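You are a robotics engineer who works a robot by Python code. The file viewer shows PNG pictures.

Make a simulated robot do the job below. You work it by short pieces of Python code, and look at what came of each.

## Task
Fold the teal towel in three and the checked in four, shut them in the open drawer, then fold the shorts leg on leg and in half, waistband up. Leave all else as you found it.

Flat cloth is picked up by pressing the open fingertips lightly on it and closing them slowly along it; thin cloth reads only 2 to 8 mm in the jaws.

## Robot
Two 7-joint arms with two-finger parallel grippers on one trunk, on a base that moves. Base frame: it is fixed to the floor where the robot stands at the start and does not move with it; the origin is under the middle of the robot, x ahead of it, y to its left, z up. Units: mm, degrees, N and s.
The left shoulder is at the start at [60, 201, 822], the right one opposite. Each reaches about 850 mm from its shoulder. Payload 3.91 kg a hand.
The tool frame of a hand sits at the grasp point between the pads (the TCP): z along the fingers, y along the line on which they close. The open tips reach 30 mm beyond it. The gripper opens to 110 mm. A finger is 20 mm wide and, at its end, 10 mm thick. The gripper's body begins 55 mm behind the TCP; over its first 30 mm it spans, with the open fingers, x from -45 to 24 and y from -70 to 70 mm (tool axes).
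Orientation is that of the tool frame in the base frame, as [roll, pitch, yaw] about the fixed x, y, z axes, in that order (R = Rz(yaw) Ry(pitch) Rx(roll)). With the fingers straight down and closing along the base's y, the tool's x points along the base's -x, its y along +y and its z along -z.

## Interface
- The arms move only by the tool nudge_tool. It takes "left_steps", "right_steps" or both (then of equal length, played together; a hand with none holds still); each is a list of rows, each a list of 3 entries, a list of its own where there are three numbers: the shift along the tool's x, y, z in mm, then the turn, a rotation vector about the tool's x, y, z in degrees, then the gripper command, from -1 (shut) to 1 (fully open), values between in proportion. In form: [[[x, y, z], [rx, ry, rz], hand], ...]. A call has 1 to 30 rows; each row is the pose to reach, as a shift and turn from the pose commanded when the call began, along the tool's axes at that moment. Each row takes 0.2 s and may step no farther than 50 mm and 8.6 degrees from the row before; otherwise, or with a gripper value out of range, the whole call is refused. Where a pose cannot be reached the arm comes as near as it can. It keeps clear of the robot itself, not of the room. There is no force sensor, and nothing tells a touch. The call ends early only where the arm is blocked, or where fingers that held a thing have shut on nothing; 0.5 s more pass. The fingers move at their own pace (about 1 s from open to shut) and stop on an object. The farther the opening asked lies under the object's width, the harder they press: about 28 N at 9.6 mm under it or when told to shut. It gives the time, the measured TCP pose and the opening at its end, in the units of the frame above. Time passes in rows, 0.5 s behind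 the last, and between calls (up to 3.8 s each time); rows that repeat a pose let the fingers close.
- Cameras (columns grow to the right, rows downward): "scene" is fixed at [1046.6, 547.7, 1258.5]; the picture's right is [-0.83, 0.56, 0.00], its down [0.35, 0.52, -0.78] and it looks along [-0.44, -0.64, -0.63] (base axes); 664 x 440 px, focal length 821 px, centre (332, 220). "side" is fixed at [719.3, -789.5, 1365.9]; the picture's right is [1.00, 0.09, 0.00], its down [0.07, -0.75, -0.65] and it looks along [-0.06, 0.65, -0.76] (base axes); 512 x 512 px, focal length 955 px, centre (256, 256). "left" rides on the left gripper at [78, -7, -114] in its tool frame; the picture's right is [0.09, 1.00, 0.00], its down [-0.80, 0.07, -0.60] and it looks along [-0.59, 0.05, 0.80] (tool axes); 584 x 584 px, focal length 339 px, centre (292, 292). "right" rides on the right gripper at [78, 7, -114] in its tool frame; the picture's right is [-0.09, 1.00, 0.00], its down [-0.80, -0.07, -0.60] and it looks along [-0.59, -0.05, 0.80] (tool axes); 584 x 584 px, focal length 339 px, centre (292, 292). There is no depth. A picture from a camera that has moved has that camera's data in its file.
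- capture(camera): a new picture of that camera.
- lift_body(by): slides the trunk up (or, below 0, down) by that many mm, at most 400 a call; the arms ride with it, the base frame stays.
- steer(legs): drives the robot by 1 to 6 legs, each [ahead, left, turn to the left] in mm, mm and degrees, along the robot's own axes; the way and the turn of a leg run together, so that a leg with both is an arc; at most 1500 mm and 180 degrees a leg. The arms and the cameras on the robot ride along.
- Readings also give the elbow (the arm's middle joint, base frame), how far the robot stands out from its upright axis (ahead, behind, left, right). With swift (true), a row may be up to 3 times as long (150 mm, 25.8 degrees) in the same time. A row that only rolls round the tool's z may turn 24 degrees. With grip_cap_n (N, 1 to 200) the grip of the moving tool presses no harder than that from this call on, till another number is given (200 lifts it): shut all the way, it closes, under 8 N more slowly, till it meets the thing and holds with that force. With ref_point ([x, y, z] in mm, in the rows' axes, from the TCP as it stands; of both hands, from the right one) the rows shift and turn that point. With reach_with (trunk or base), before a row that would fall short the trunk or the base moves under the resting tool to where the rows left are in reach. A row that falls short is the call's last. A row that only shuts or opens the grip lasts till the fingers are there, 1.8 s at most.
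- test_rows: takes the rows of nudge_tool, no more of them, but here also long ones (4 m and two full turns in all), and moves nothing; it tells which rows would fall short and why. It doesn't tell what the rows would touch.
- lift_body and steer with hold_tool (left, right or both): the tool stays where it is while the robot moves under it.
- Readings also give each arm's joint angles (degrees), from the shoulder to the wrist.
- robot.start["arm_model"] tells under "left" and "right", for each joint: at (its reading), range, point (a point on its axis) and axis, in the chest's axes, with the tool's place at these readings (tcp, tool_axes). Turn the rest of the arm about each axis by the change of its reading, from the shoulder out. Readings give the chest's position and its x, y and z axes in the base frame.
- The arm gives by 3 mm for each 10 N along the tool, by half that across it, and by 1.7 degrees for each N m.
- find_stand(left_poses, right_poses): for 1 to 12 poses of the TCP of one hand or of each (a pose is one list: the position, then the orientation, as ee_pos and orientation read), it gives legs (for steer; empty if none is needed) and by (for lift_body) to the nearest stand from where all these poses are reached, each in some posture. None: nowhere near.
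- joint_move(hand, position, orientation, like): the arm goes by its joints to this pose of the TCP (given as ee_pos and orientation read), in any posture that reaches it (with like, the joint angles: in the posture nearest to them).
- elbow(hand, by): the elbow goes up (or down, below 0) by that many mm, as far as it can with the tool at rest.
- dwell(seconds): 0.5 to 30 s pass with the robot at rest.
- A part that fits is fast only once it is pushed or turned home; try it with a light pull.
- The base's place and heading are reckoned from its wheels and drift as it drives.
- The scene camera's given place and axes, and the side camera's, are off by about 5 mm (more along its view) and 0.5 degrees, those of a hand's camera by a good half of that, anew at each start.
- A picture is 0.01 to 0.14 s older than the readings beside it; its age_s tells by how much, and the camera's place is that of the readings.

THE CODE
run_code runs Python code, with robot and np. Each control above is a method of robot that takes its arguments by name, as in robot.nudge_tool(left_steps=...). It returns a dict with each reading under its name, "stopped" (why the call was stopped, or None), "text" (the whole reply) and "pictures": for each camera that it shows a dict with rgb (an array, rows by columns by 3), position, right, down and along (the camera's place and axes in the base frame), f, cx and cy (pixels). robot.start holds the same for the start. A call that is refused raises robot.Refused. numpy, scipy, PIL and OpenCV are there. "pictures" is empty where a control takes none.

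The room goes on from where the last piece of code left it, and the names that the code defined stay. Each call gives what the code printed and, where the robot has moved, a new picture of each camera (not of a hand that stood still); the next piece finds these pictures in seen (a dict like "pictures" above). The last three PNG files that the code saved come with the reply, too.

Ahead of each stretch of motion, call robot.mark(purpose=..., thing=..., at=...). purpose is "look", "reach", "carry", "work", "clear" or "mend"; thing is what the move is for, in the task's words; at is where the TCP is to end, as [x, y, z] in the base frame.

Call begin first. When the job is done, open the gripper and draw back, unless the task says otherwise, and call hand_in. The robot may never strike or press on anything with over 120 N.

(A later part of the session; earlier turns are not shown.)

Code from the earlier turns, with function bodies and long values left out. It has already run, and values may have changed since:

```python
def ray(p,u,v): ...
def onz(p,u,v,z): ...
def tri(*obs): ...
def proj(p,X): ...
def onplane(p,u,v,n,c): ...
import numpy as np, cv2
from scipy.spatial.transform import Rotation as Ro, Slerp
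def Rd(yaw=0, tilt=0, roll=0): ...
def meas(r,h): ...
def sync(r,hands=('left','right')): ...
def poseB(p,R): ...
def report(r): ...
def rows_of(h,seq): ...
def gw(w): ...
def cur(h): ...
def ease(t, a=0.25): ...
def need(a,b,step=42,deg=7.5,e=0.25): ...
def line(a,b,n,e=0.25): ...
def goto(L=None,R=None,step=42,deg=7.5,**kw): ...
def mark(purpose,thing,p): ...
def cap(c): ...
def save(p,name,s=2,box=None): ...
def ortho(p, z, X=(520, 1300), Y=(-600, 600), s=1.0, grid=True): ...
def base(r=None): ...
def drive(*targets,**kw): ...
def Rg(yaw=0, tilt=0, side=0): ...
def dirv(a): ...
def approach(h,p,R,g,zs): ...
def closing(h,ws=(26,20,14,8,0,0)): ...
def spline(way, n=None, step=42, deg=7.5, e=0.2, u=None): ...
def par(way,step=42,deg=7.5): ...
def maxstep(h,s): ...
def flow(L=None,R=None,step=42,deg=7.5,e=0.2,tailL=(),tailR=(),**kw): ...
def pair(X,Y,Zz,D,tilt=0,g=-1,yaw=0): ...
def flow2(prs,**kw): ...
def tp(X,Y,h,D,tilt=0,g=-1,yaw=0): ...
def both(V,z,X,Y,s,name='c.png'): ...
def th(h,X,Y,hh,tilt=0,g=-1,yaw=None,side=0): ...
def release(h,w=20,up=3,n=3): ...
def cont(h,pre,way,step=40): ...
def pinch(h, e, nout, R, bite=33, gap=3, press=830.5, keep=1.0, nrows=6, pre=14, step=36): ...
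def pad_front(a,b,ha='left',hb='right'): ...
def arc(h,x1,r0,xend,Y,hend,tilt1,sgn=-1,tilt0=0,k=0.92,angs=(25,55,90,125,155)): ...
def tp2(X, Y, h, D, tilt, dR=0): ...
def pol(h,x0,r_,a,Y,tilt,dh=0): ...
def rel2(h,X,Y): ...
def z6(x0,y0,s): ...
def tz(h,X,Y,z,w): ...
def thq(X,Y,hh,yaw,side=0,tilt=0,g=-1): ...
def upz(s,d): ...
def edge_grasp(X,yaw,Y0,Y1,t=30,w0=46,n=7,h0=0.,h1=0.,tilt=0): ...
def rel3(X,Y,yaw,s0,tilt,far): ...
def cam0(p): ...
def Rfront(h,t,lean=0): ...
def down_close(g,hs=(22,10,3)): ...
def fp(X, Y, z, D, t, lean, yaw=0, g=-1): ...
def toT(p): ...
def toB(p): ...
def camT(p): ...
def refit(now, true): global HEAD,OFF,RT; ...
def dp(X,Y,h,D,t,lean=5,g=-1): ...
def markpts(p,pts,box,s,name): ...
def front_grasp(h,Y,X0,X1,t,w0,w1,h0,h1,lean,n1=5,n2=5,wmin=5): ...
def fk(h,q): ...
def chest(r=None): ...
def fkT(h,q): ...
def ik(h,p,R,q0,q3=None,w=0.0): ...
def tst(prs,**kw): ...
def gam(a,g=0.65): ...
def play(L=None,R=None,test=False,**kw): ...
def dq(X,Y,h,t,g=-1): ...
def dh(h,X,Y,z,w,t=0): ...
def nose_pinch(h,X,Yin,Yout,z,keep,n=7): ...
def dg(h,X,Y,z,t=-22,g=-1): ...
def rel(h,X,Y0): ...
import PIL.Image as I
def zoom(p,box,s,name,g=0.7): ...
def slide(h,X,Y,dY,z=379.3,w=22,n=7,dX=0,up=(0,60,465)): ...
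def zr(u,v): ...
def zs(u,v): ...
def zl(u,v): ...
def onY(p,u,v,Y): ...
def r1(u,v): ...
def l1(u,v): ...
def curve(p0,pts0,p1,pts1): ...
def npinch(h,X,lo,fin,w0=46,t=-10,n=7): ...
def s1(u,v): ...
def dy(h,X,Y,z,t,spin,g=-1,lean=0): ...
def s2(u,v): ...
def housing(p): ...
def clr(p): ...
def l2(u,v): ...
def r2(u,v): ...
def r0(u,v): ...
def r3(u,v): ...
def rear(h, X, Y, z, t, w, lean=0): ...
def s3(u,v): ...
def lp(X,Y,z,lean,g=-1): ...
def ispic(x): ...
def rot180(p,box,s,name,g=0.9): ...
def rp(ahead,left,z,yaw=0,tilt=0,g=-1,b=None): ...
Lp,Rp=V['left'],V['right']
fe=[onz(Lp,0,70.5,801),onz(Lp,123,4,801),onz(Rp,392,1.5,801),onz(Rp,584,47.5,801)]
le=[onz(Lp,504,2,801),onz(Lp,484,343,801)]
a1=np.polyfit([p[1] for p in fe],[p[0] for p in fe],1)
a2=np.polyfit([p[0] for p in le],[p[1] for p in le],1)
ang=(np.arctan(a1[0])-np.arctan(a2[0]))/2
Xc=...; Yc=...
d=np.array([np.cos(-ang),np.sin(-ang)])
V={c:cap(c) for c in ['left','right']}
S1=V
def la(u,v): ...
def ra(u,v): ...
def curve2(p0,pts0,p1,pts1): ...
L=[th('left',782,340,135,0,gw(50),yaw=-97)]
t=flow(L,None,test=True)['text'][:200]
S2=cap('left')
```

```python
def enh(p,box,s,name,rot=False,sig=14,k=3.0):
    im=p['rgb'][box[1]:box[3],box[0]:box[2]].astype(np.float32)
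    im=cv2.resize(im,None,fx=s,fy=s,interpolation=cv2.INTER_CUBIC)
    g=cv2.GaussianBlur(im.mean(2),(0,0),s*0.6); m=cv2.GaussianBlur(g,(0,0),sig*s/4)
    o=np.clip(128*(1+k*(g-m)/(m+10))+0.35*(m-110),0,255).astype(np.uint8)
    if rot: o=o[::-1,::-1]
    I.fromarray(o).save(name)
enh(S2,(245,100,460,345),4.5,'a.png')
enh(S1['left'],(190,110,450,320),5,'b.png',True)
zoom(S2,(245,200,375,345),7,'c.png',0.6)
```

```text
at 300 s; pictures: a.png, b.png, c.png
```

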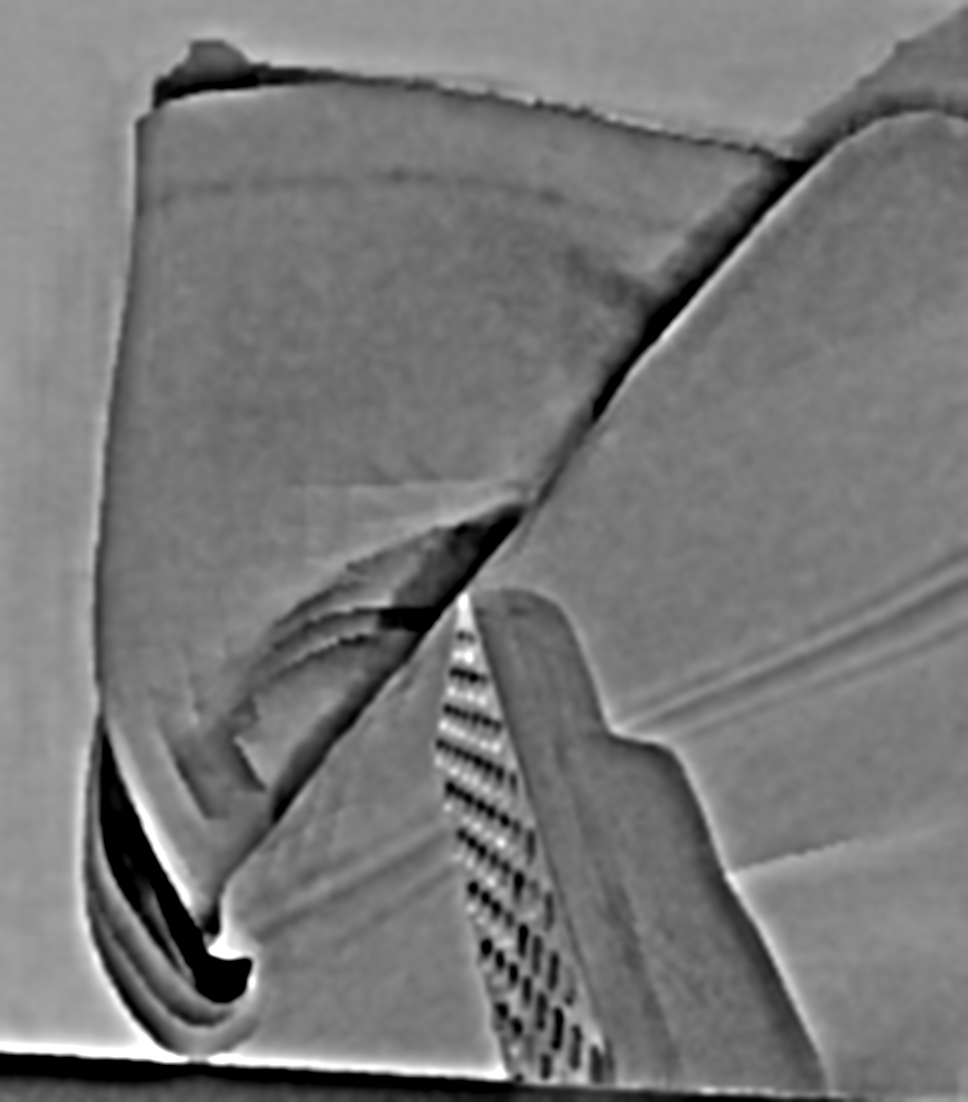

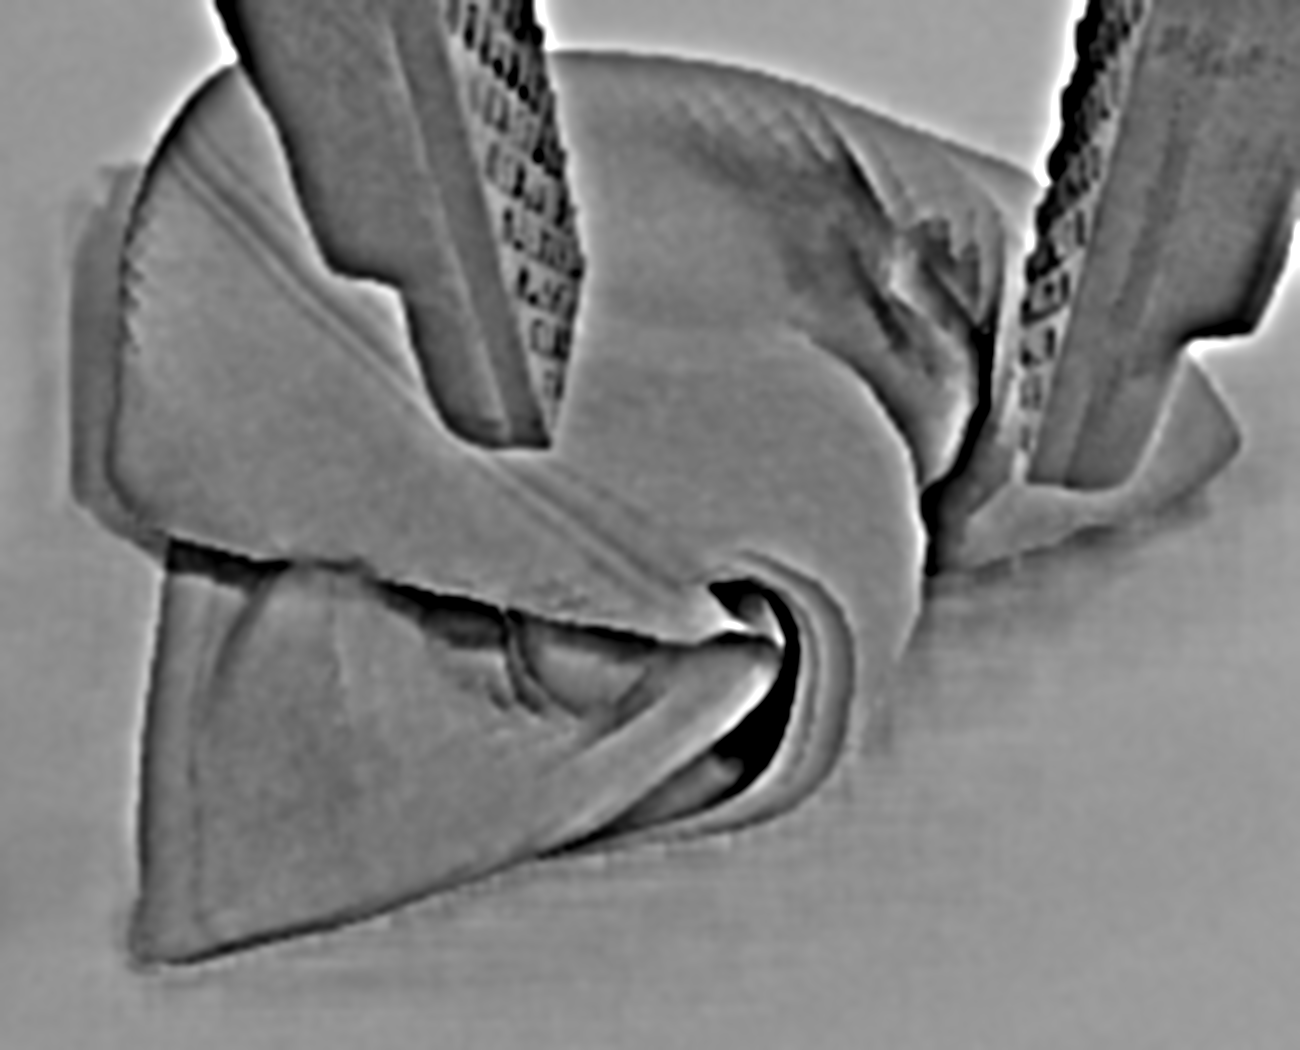

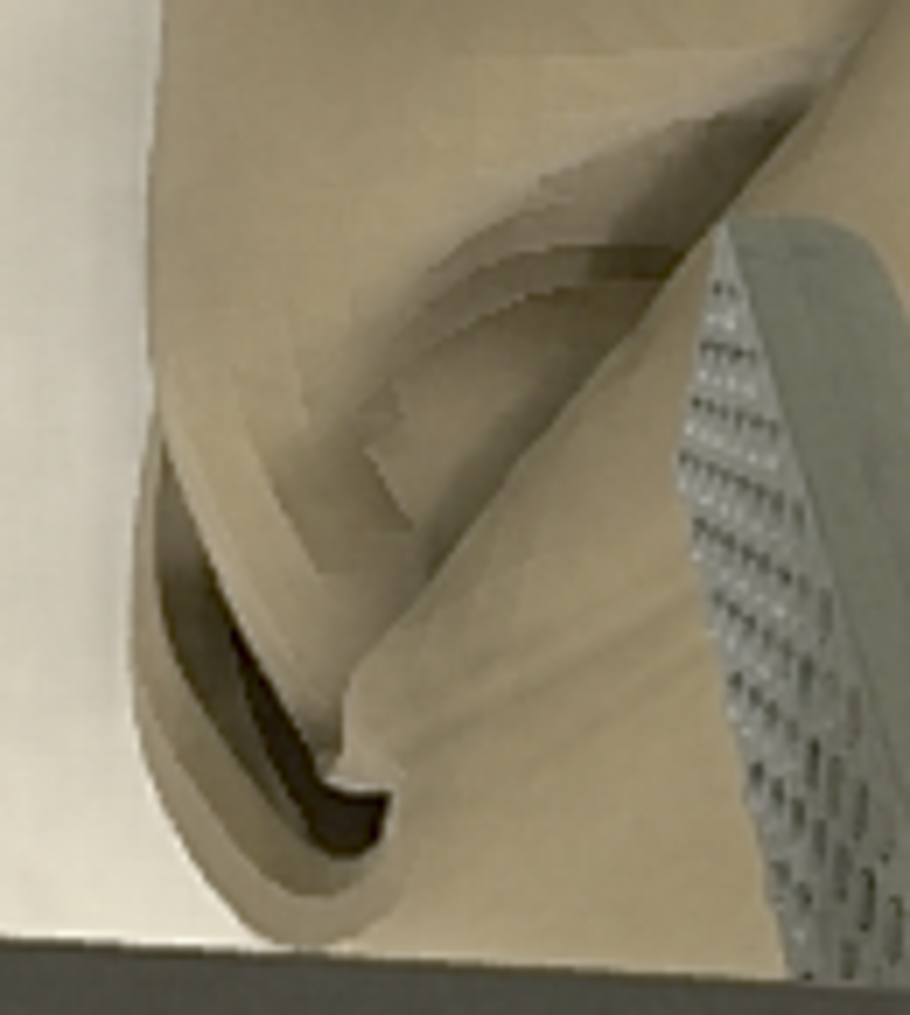

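```python
R=[th('right',830,-40,230,15,gw(60),yaw=60),th('right',1000,40,130,32,gw(70),yaw=105)]
t=flow(None,R,test=True)['text'][:200]; print(t); assert t.startswith('every')
mark('look','shorts',R[-1][0])
r=flow(None,R)
S3=cap('right')
zoom(S3,(0,0,584,350),2.3,'a.png',0.8)
```

```text
rows 17
every row is in reach
every row is in reach
rows 17
t 304.7 stopped: None
  left T [781.8 339.5 967.1] cmd-meas [ 0.2  0.5 -0.1] ang 0.4 w 49.1 q [-22.2, 47.3, -45.4, 83.6, 14.7, 55.7, -111.0] elb [ 528.  278. 1350.]
  right T [983.6  40.  958.3] cmd-meas [ 0.5  0.  -0.9] ang 0.1 w 69.5 q [-14.5, 77.0, 10.3, 34.1, -45.1, 48.1, -76.5] elb [ 587.  -71. 1202.]
  chest [ 226.  112. 1102.] base [149.7, -213.9, -86.9]
at 305 s; pictures: scene, right, side, a.png
```

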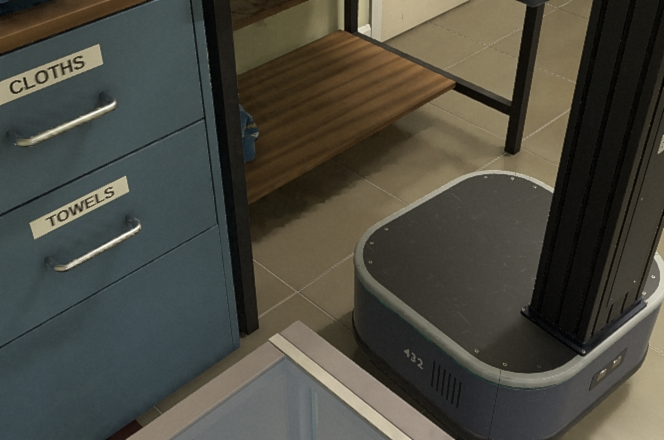

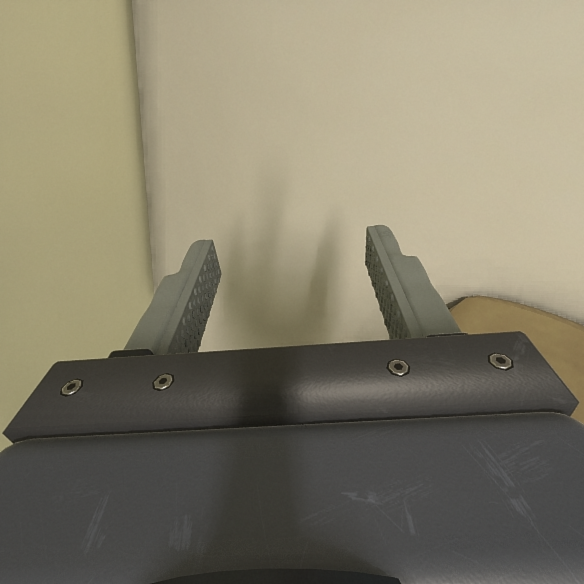

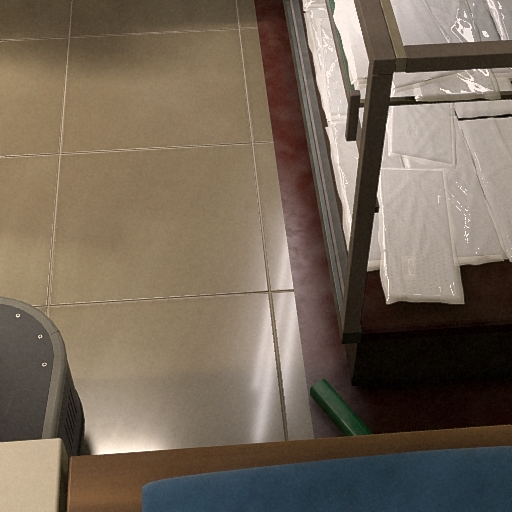

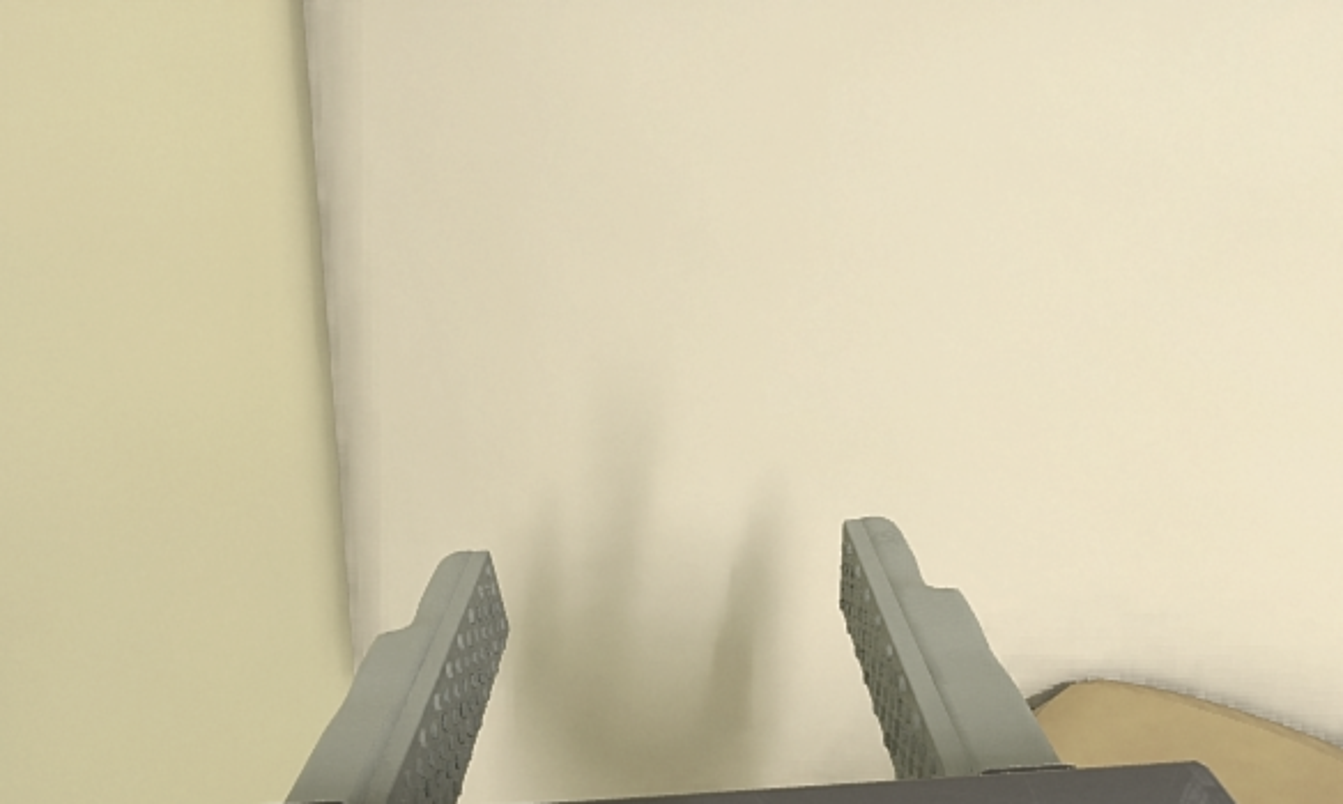

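```python
CAM={'left':([78,-7,-114],[0.09,1,0],[-0.8,0.07,-0.6],[-0.59,0.05,0.8]),'right':([78,7,-114],[-0.09,1,0],[-0.8,-0.07,-0.6],[-0.59,-0.05,0.8])}
def vcam(h,p):
    o,a,b,c=[np.array(x,float) for x in CAM[h]]; R=p[1]
    return dict(position=p[0]+R@o,right=R@a,down=R@b,along=R@c,f=339,cx=292,cy=292)
def shoulder(h,b=None,zc=1101):
    x,y,H=b or base(); s=1 if h=='left' else -1
    return np.array([x,y,zc])+Ro.from_euler('z',H,degrees=True).apply([60,200*s,0])
def wd(h,p,b=None,zc=1101): return round(float(np.linalg.norm(p[0]-205*p[1][:,2]-shoulder(h,b,zc))))
pts=np.array([[1030,280,810],[990,220,810],[1040,330,810],[900,100,810],[1080,260,805]])
for a in [(1000,100,130,30,115,22),(1010,120,120,32,125,25),(1000,110,120,28,130,20),(1020,110,110,34,120,20),(1000,150,130,28,135,15)]:
    p=th('right',a[0],a[1],a[2],a[3],yaw=a[4],side=a[5]); c=vcam('right',p)
    print(a,wd('right',p),c['position'].round(),proj(c,pts).round().tolist())
print(wd('right',cur('right')))
```

```text
(1000, 100, 130, 30, 115, 22) 628 [ 951.  -20. 1032.] [[309.0, 277.0], [356.0, 261.0], [295.0, 296.0], [543.0, 213.0], [278.0, 239.0]]
(1010, 120, 120, 32, 125, 25) 633 [ 967.   -2. 1023.] [[306.0, 274.0], [359.0, 266.0], [287.0, 292.0], [576.0, 248.0], [278.0, 230.0]]
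(1000, 110, 120, 28, 130, 20) 638 [ 972.   -1. 1039.] [[266.0, 278.0], [319.0, 272.0], [245.0, 295.0], [508.0, 264.0], [241.0, 232.0]]
(1020, 110, 110, 34, 120, 20) 638 [ 967.   -4. 1017.] [[309.0, 305.0], [362.0, 296.0], [292.0, 323.0], [581.0, 273.0], [281.0, 262.0]]
(1000, 150, 130, 28, 135, 15) 653 [ 977.   53. 1062.] [[266.0, 261.0], [329.0, 254.0], [238.0, 280.0], [541.0, 246.0], [244.0, 209.0]]
625
at 305 s; pictures: none, as the robot has not moved
```

```python
R=[th('right',1000,105,125,30,gw(90),yaw=118,side=24)]
t=flow(None,R,test=True)['text'][:200]; print(t); assert t.startswith('every')
mark('look','shorts',R[-1][0])
r=flow(None,R)
S3=cap('right')
zoom(S3,(150,100,584,350),3,'a.png',0.8)
```

```text
rows 4
every row is in reach
every row is in reach
rows 4
t 306.0 stopped: None
  left T [781.9 339.4 967.1] cmd-meas [ 0.1  0.6 -0.1] ang 0.4 w 49.1 q [-22.3, 47.3, -45.4, 83.6, 14.7, 55.6, -111.0] elb [ 528.  278. 1350.]
  right T [984.5  94.5 951.9] cmd-meas [ 0.5 -0.1 -1.2] ang 0.4 w 89.8 q [-8.4, 80.0, 25.9, 32.7, -35.1, 42.5, -94.5] elb [ 596.  -97. 1174.]
  chest [ 226.  112. 1102.] base [149.7, -213.9, -86.9]
at 306 s; pictures: scene, right, side, a.png
```

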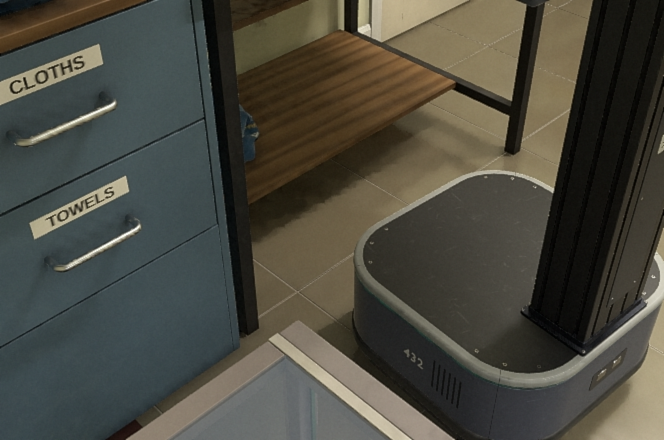

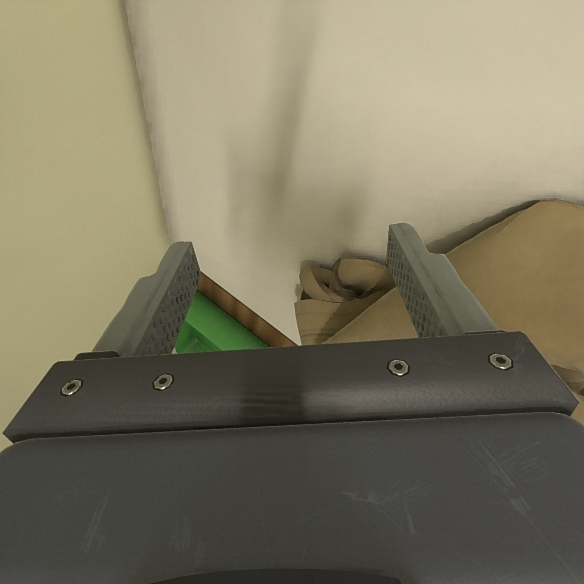

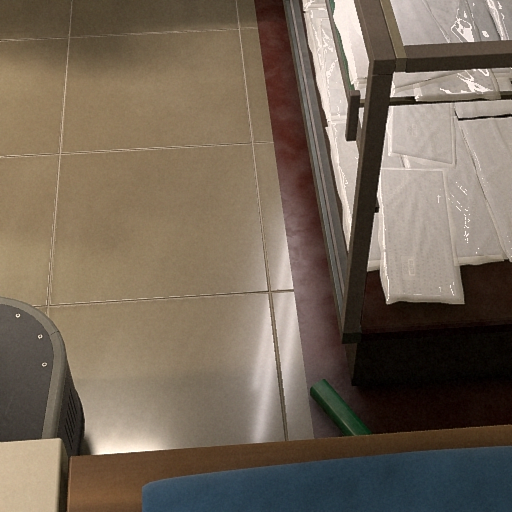

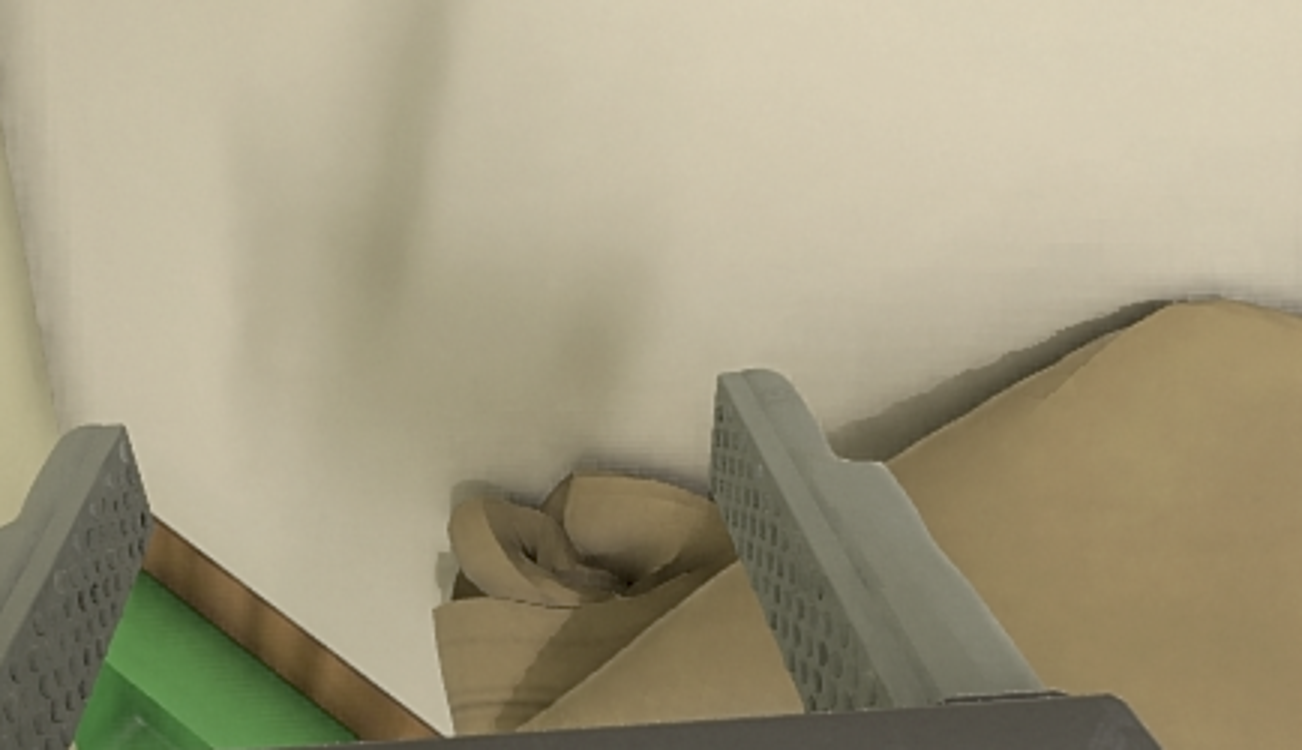

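```python
zoom(S3,(280,240,410,350),10,'a.png',0.7)
enh(S3,(280,240,410,350),10,'b.png',sig=10,k=4)
for nm,uv in [('corner',(294.5,303)),('edge',(301,343)),('lobe1',(303,268)),('lobe2',(341,258)),('meet',(358,297)),('r',(388,270))]:
    print(nm,[onz(S3,*uv,z).round(0) for z in (808,825,840)])
```

```text
corner [array([1030.,  349.,  808.]), array([1024.,  320.,  825.]), array([1019.,  295.,  840.])]
edge [array([1000.,  429.,  808.]), array([996., 395., 825.]), array([993., 364., 840.])]
lobe1 [array([1035.,  277.,  808.]), array([1028.,  254.,  825.]), array([1023.,  234.,  840.])]
lobe2 [array([1001.,  229.,  808.]), array([997., 210., 825.]), array([994., 193., 840.])]
meet [array([967., 264., 808.]), array([966., 242., 825.]), array([965., 223., 840.])]
r [array([958., 207., 808.]), array([957., 190., 825.]), array([957., 174., 840.])]
at 306 s; pictures: a.png, b.png
```

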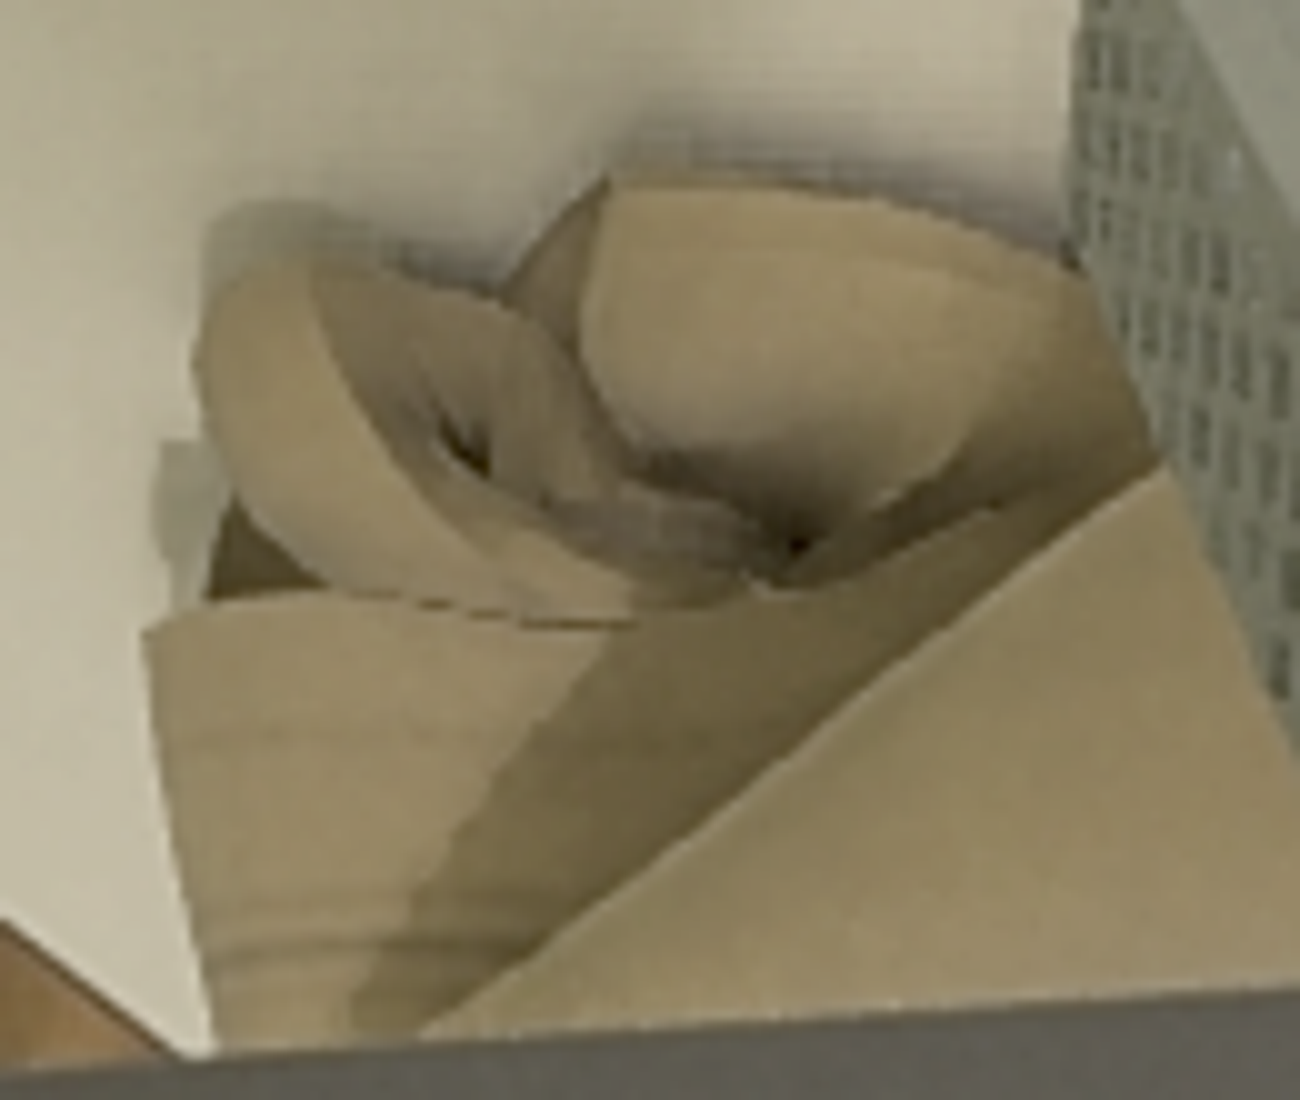

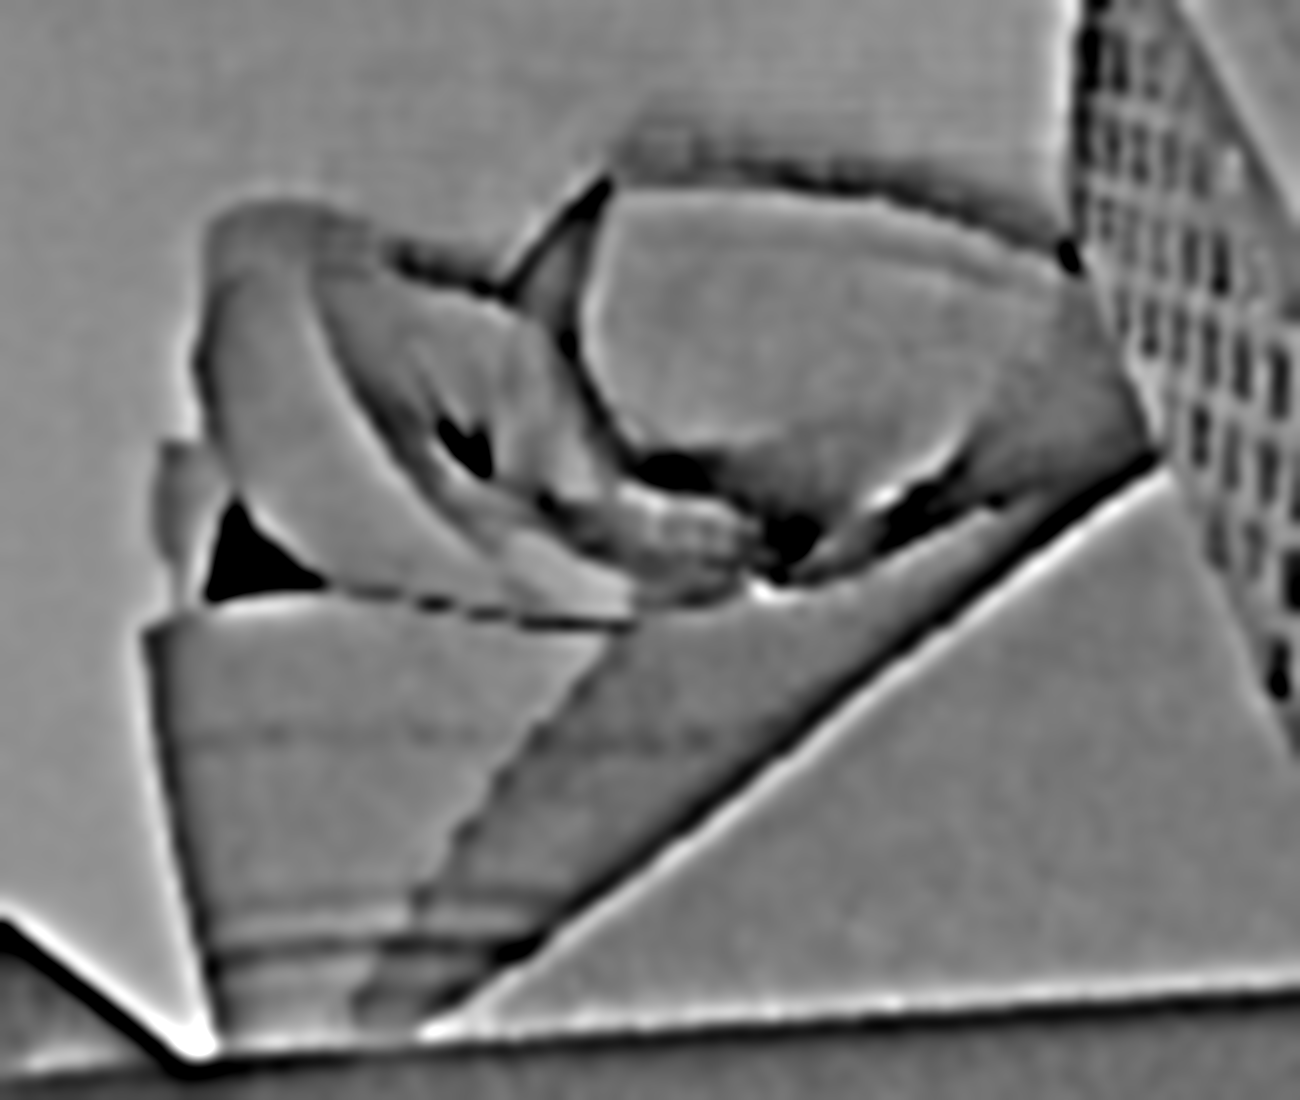

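```python
mark('reach','shorts',[890,380,967])
r=drive((335,108,-2))
S4={c:cap(c) for c in ['left','right']}
zoom(S4['right'],(250,150,584,350),4,'a.png',0.7)
zoom(S4['left'],(150,50,584,350),3,'b.png',0.7)
```

```text
legs [[112.1   3.2   2.9]]
t 307.6 stopped: None
  left T [882.4 365.2 966.4] cmd-meas [0. 0. 0.] ang 0.0 w 49.1 q [-22.2, 47.3, -45.4, 83.6, 14.7, 55.6, -111.0] elb [ 632.  291. 1349.]
  right T [1097.6  131.1  950.5] cmd-meas [0. 0. 0.] ang 0.0 w 89.8 q [-8.4, 80.3, 26.2, 32.2, -34.9, 42.9, -94.8] elb [ 719.  -80. 1172.]
  chest [ 339.  109. 1102.] base [164.8, -326.0, -84.2]
base T [336.  110.9  -2.2] out [820.0, 290.0, 380.0, 290.0]
at 308 s; pictures: scene, right, left, side, a.png, b.png
```

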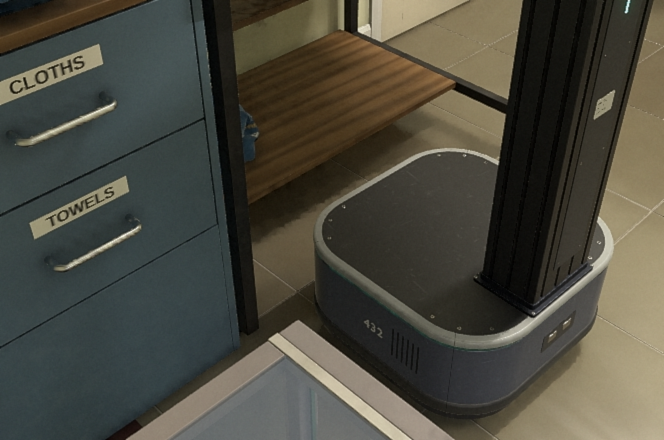

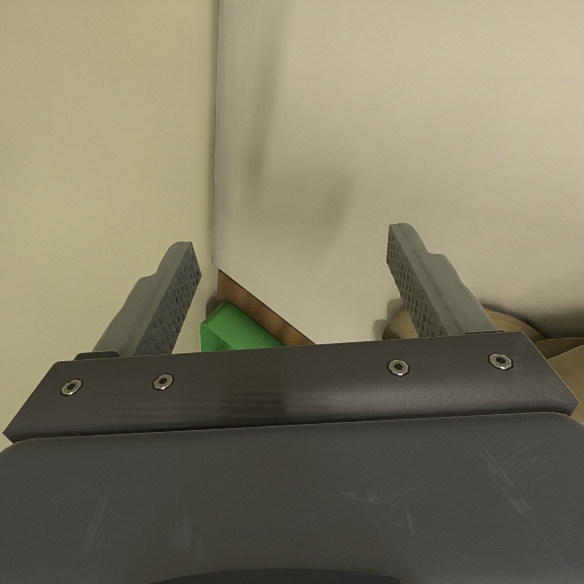

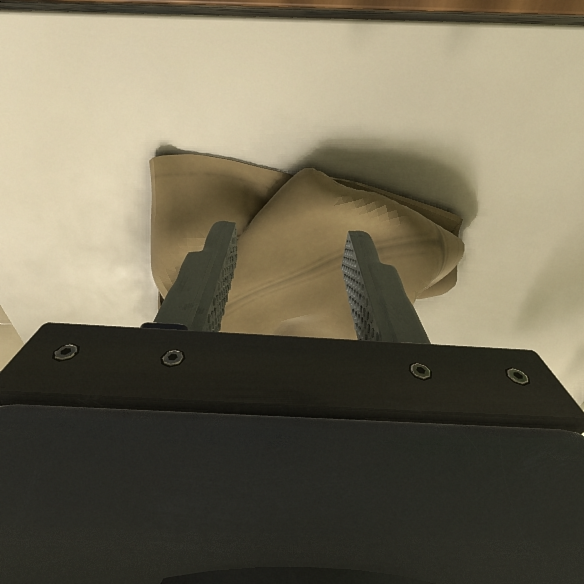

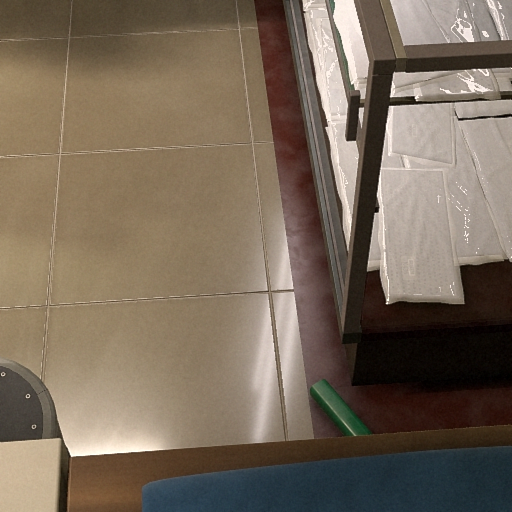

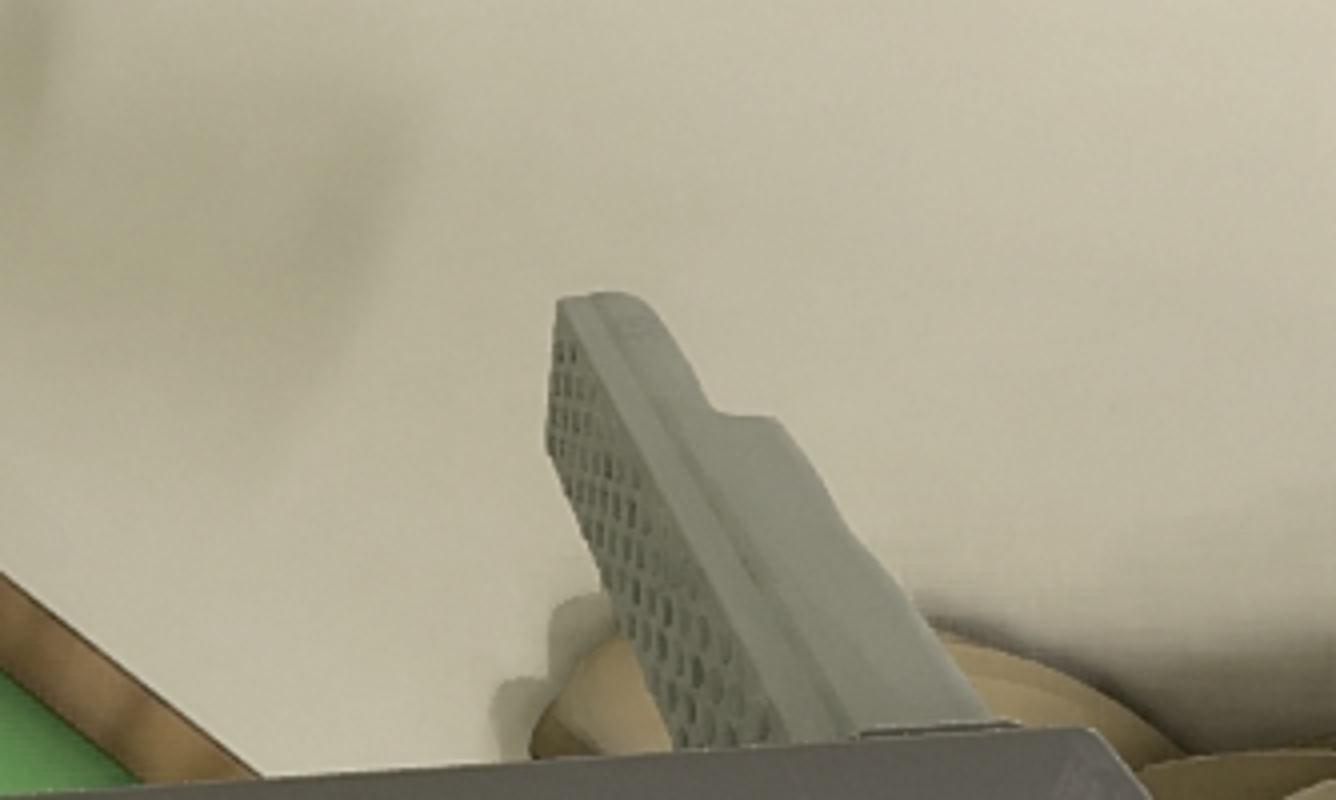

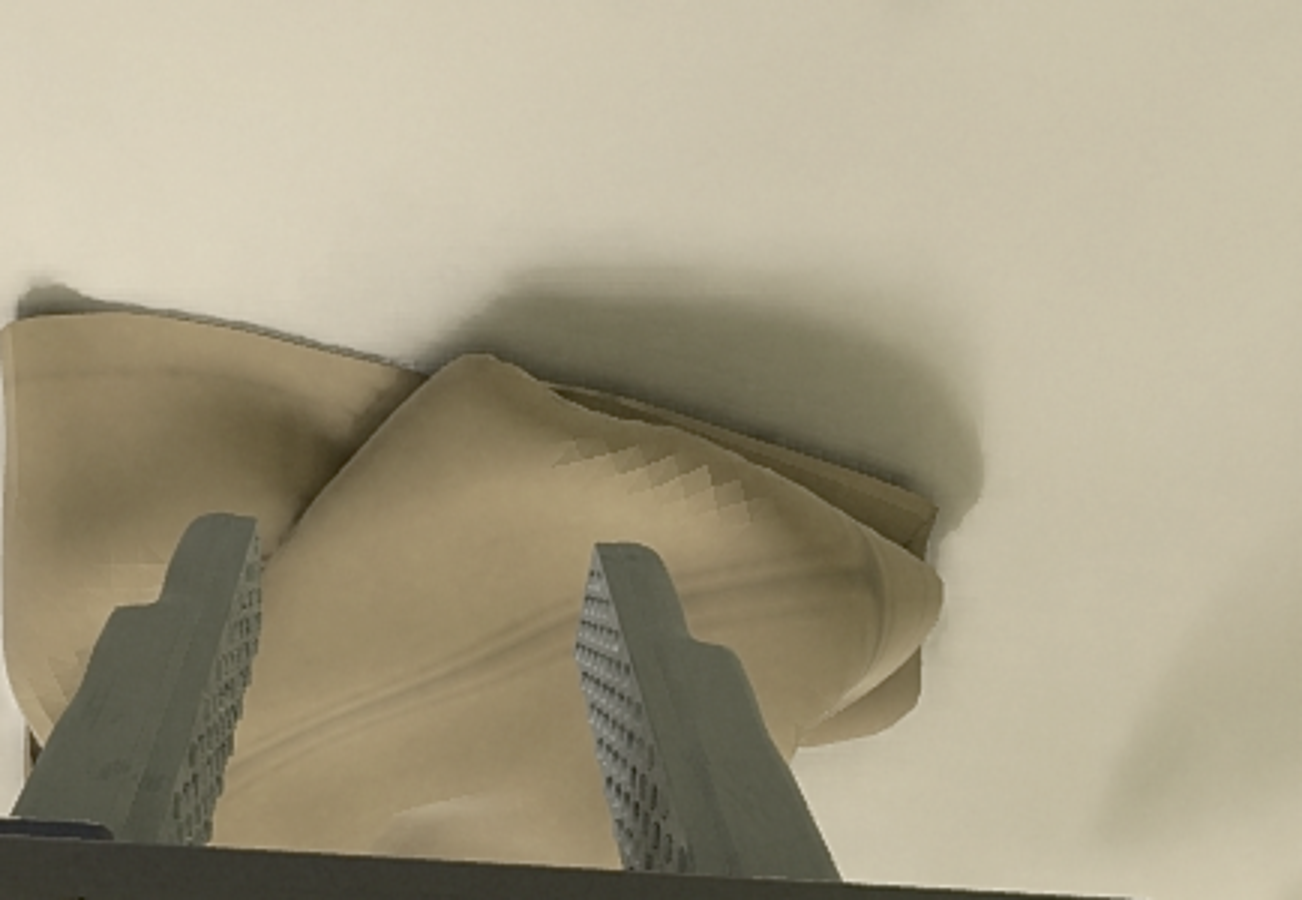

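```python
pts=np.array([[1024,300,830],[1030,262,818],[1025,335,855],[1020,350,806],[990,220,812],[960,250,840]])
for a in [(1060,320,135,15,-150,0),(1050,310,135,10,-165,0),(1040,310,130,5,-150,0),(1050,300,125,8,-175,0),(1045,320,120,6,-130,0)]:
    p=th('left',a[0],a[1],a[2],a[3],yaw=a[4],side=a[5]); c=vcam('left',p)
    print(a,wd('left',p),c['position'].round(),proj(c,pts).round().tolist())
for a in [(1030,130,125,18,125,24),(1010,120,125,10,120,24),(1000,100,140,8,115,22)]:
    p=th('right',a[0],a[1],a[2],a[3],yaw=a[4],side=a[5]); c=vcam('right',p)
    print(a,wd('right',p),c['position'].round(),proj(c,pts).round().tolist())
def lb(u,v): return (S4['left'],150+u/3,50+v/3)
print(tri(lb(0,325),(S2,276,126)))
print(tri(lb(920,705),(S3,294.5,303)),tri(lb(920,650),(S3,294.5,303)),tri(lb(915,705),(S3,300,275)))
```

```text
(1060, 320, 135, 15, -150, 0) 599 [1085.  365. 1093.] [[268.0, 255.0], [307.0, 267.0], [229.0, 241.0], [211.0, 220.0], [317.0, 320.0], [277.0, 347.0]]
(1050, 310, 135, 10, -165, 0) 609 [1097.  337. 1092.] [[285.0, 232.0], [329.0, 235.0], [240.0, 226.0], [225.0, 209.0], [353.0, 286.0], [315.0, 320.0]]
(1040, 310, 130, 5, -150, 0) 619 [1091.  355. 1081.] [[284.0, 209.0], [326.0, 224.0], [242.0, 192.0], [226.0, 168.0], [334.0, 280.0], [290.0, 305.0]]
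(1050, 300, 125, 8, -175, 0) 616 [1106.  314. 1080.] [[283.0, 229.0], [331.0, 225.0], [233.0, 231.0], [221.0, 215.0], [367.0, 274.0], [330.0, 315.0]]
(1045, 320, 120, 6, -130, 0) 619 [1074.  384. 1070.] [[274.0, 225.0], [307.0, 250.0], [243.0, 198.0], [227.0, 165.0], [295.0, 303.0], [249.0, 318.0]]
(1030, 130, 125, 18, 125, 24) 585 [1023.    7. 1036.] [[282.0, 282.0], [295.0, 252.0], [260.0, 313.0], [281.0, 291.0], [352.0, 248.0], [352.0, 303.0]]
(1010, 120, 125, 10, 120, 24) 594 [1017.   -5. 1033.] [[255.0, 269.0], [263.0, 238.0], [238.0, 301.0], [256.0, 276.0], [316.0, 226.0], [324.0, 280.0]]
(1000, 100, 140, 8, 115, 22) 591 [1006.  -23. 1050.] [[250.0, 272.0], [254.0, 242.0], [238.0, 304.0], [252.0, 279.0], [302.0, 226.0], [314.0, 275.0]]
(array([770.6, 365.7, 802.3]), [0.2, 0.2])
(array([1018.5,  282.5,  849. ]), [2.6, 2.6]) (array([1019.7,  294.9,  840.7]), [0.9, 0.9]) (array([1030.8,  266.8,  826.7]), [2.4, 2.4])
at 308 s; pictures: none, as the robot has not moved
```

```python
L=[th('left',1042,315,128,6,gw(64),yaw=-140)]; R=[th('right',1000,100,140,8,gw(90),yaw=115,side=22)]
t=tst(list(zip(L,R))); print(t); assert t.startswith('every')
mark('reach','shorts',L[-1][0])
r=flow(L,R)
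S5={c:cap(c) for c in ['left','right']}
zoom(S5['left'],(170,130,430,345),5,'a.png',0.7)
zoom(S5['right'],(180,190,400,350),6,'b.png',0.7)
```

```text
every row is in reach
rows 8
t 310.4 stopped: None
  left T [1038.6  315.   960.4] cmd-meas [ 0.3 -0.  -0.6] ang 0.3 w 63.1 q [-9.0, 67.4, -30.9, 38.4, 8.8, 70.0, -143.8] elb [ 710.  296. 1241.]
  right T [995.9  89.3 969. ] cmd-meas [-0.  -0.4  0.5] ang 0.2 w 89.8 q [-2.9, 67.2, 27.4, 50.6, -29.0, 59.6, -90.4] elb [ 699. -136. 1230.]
  chest [ 339.  108. 1101.] base [164.8, -326.1, -84.2]
at 310 s; pictures: scene, right, left, side, a.png, b.png
```

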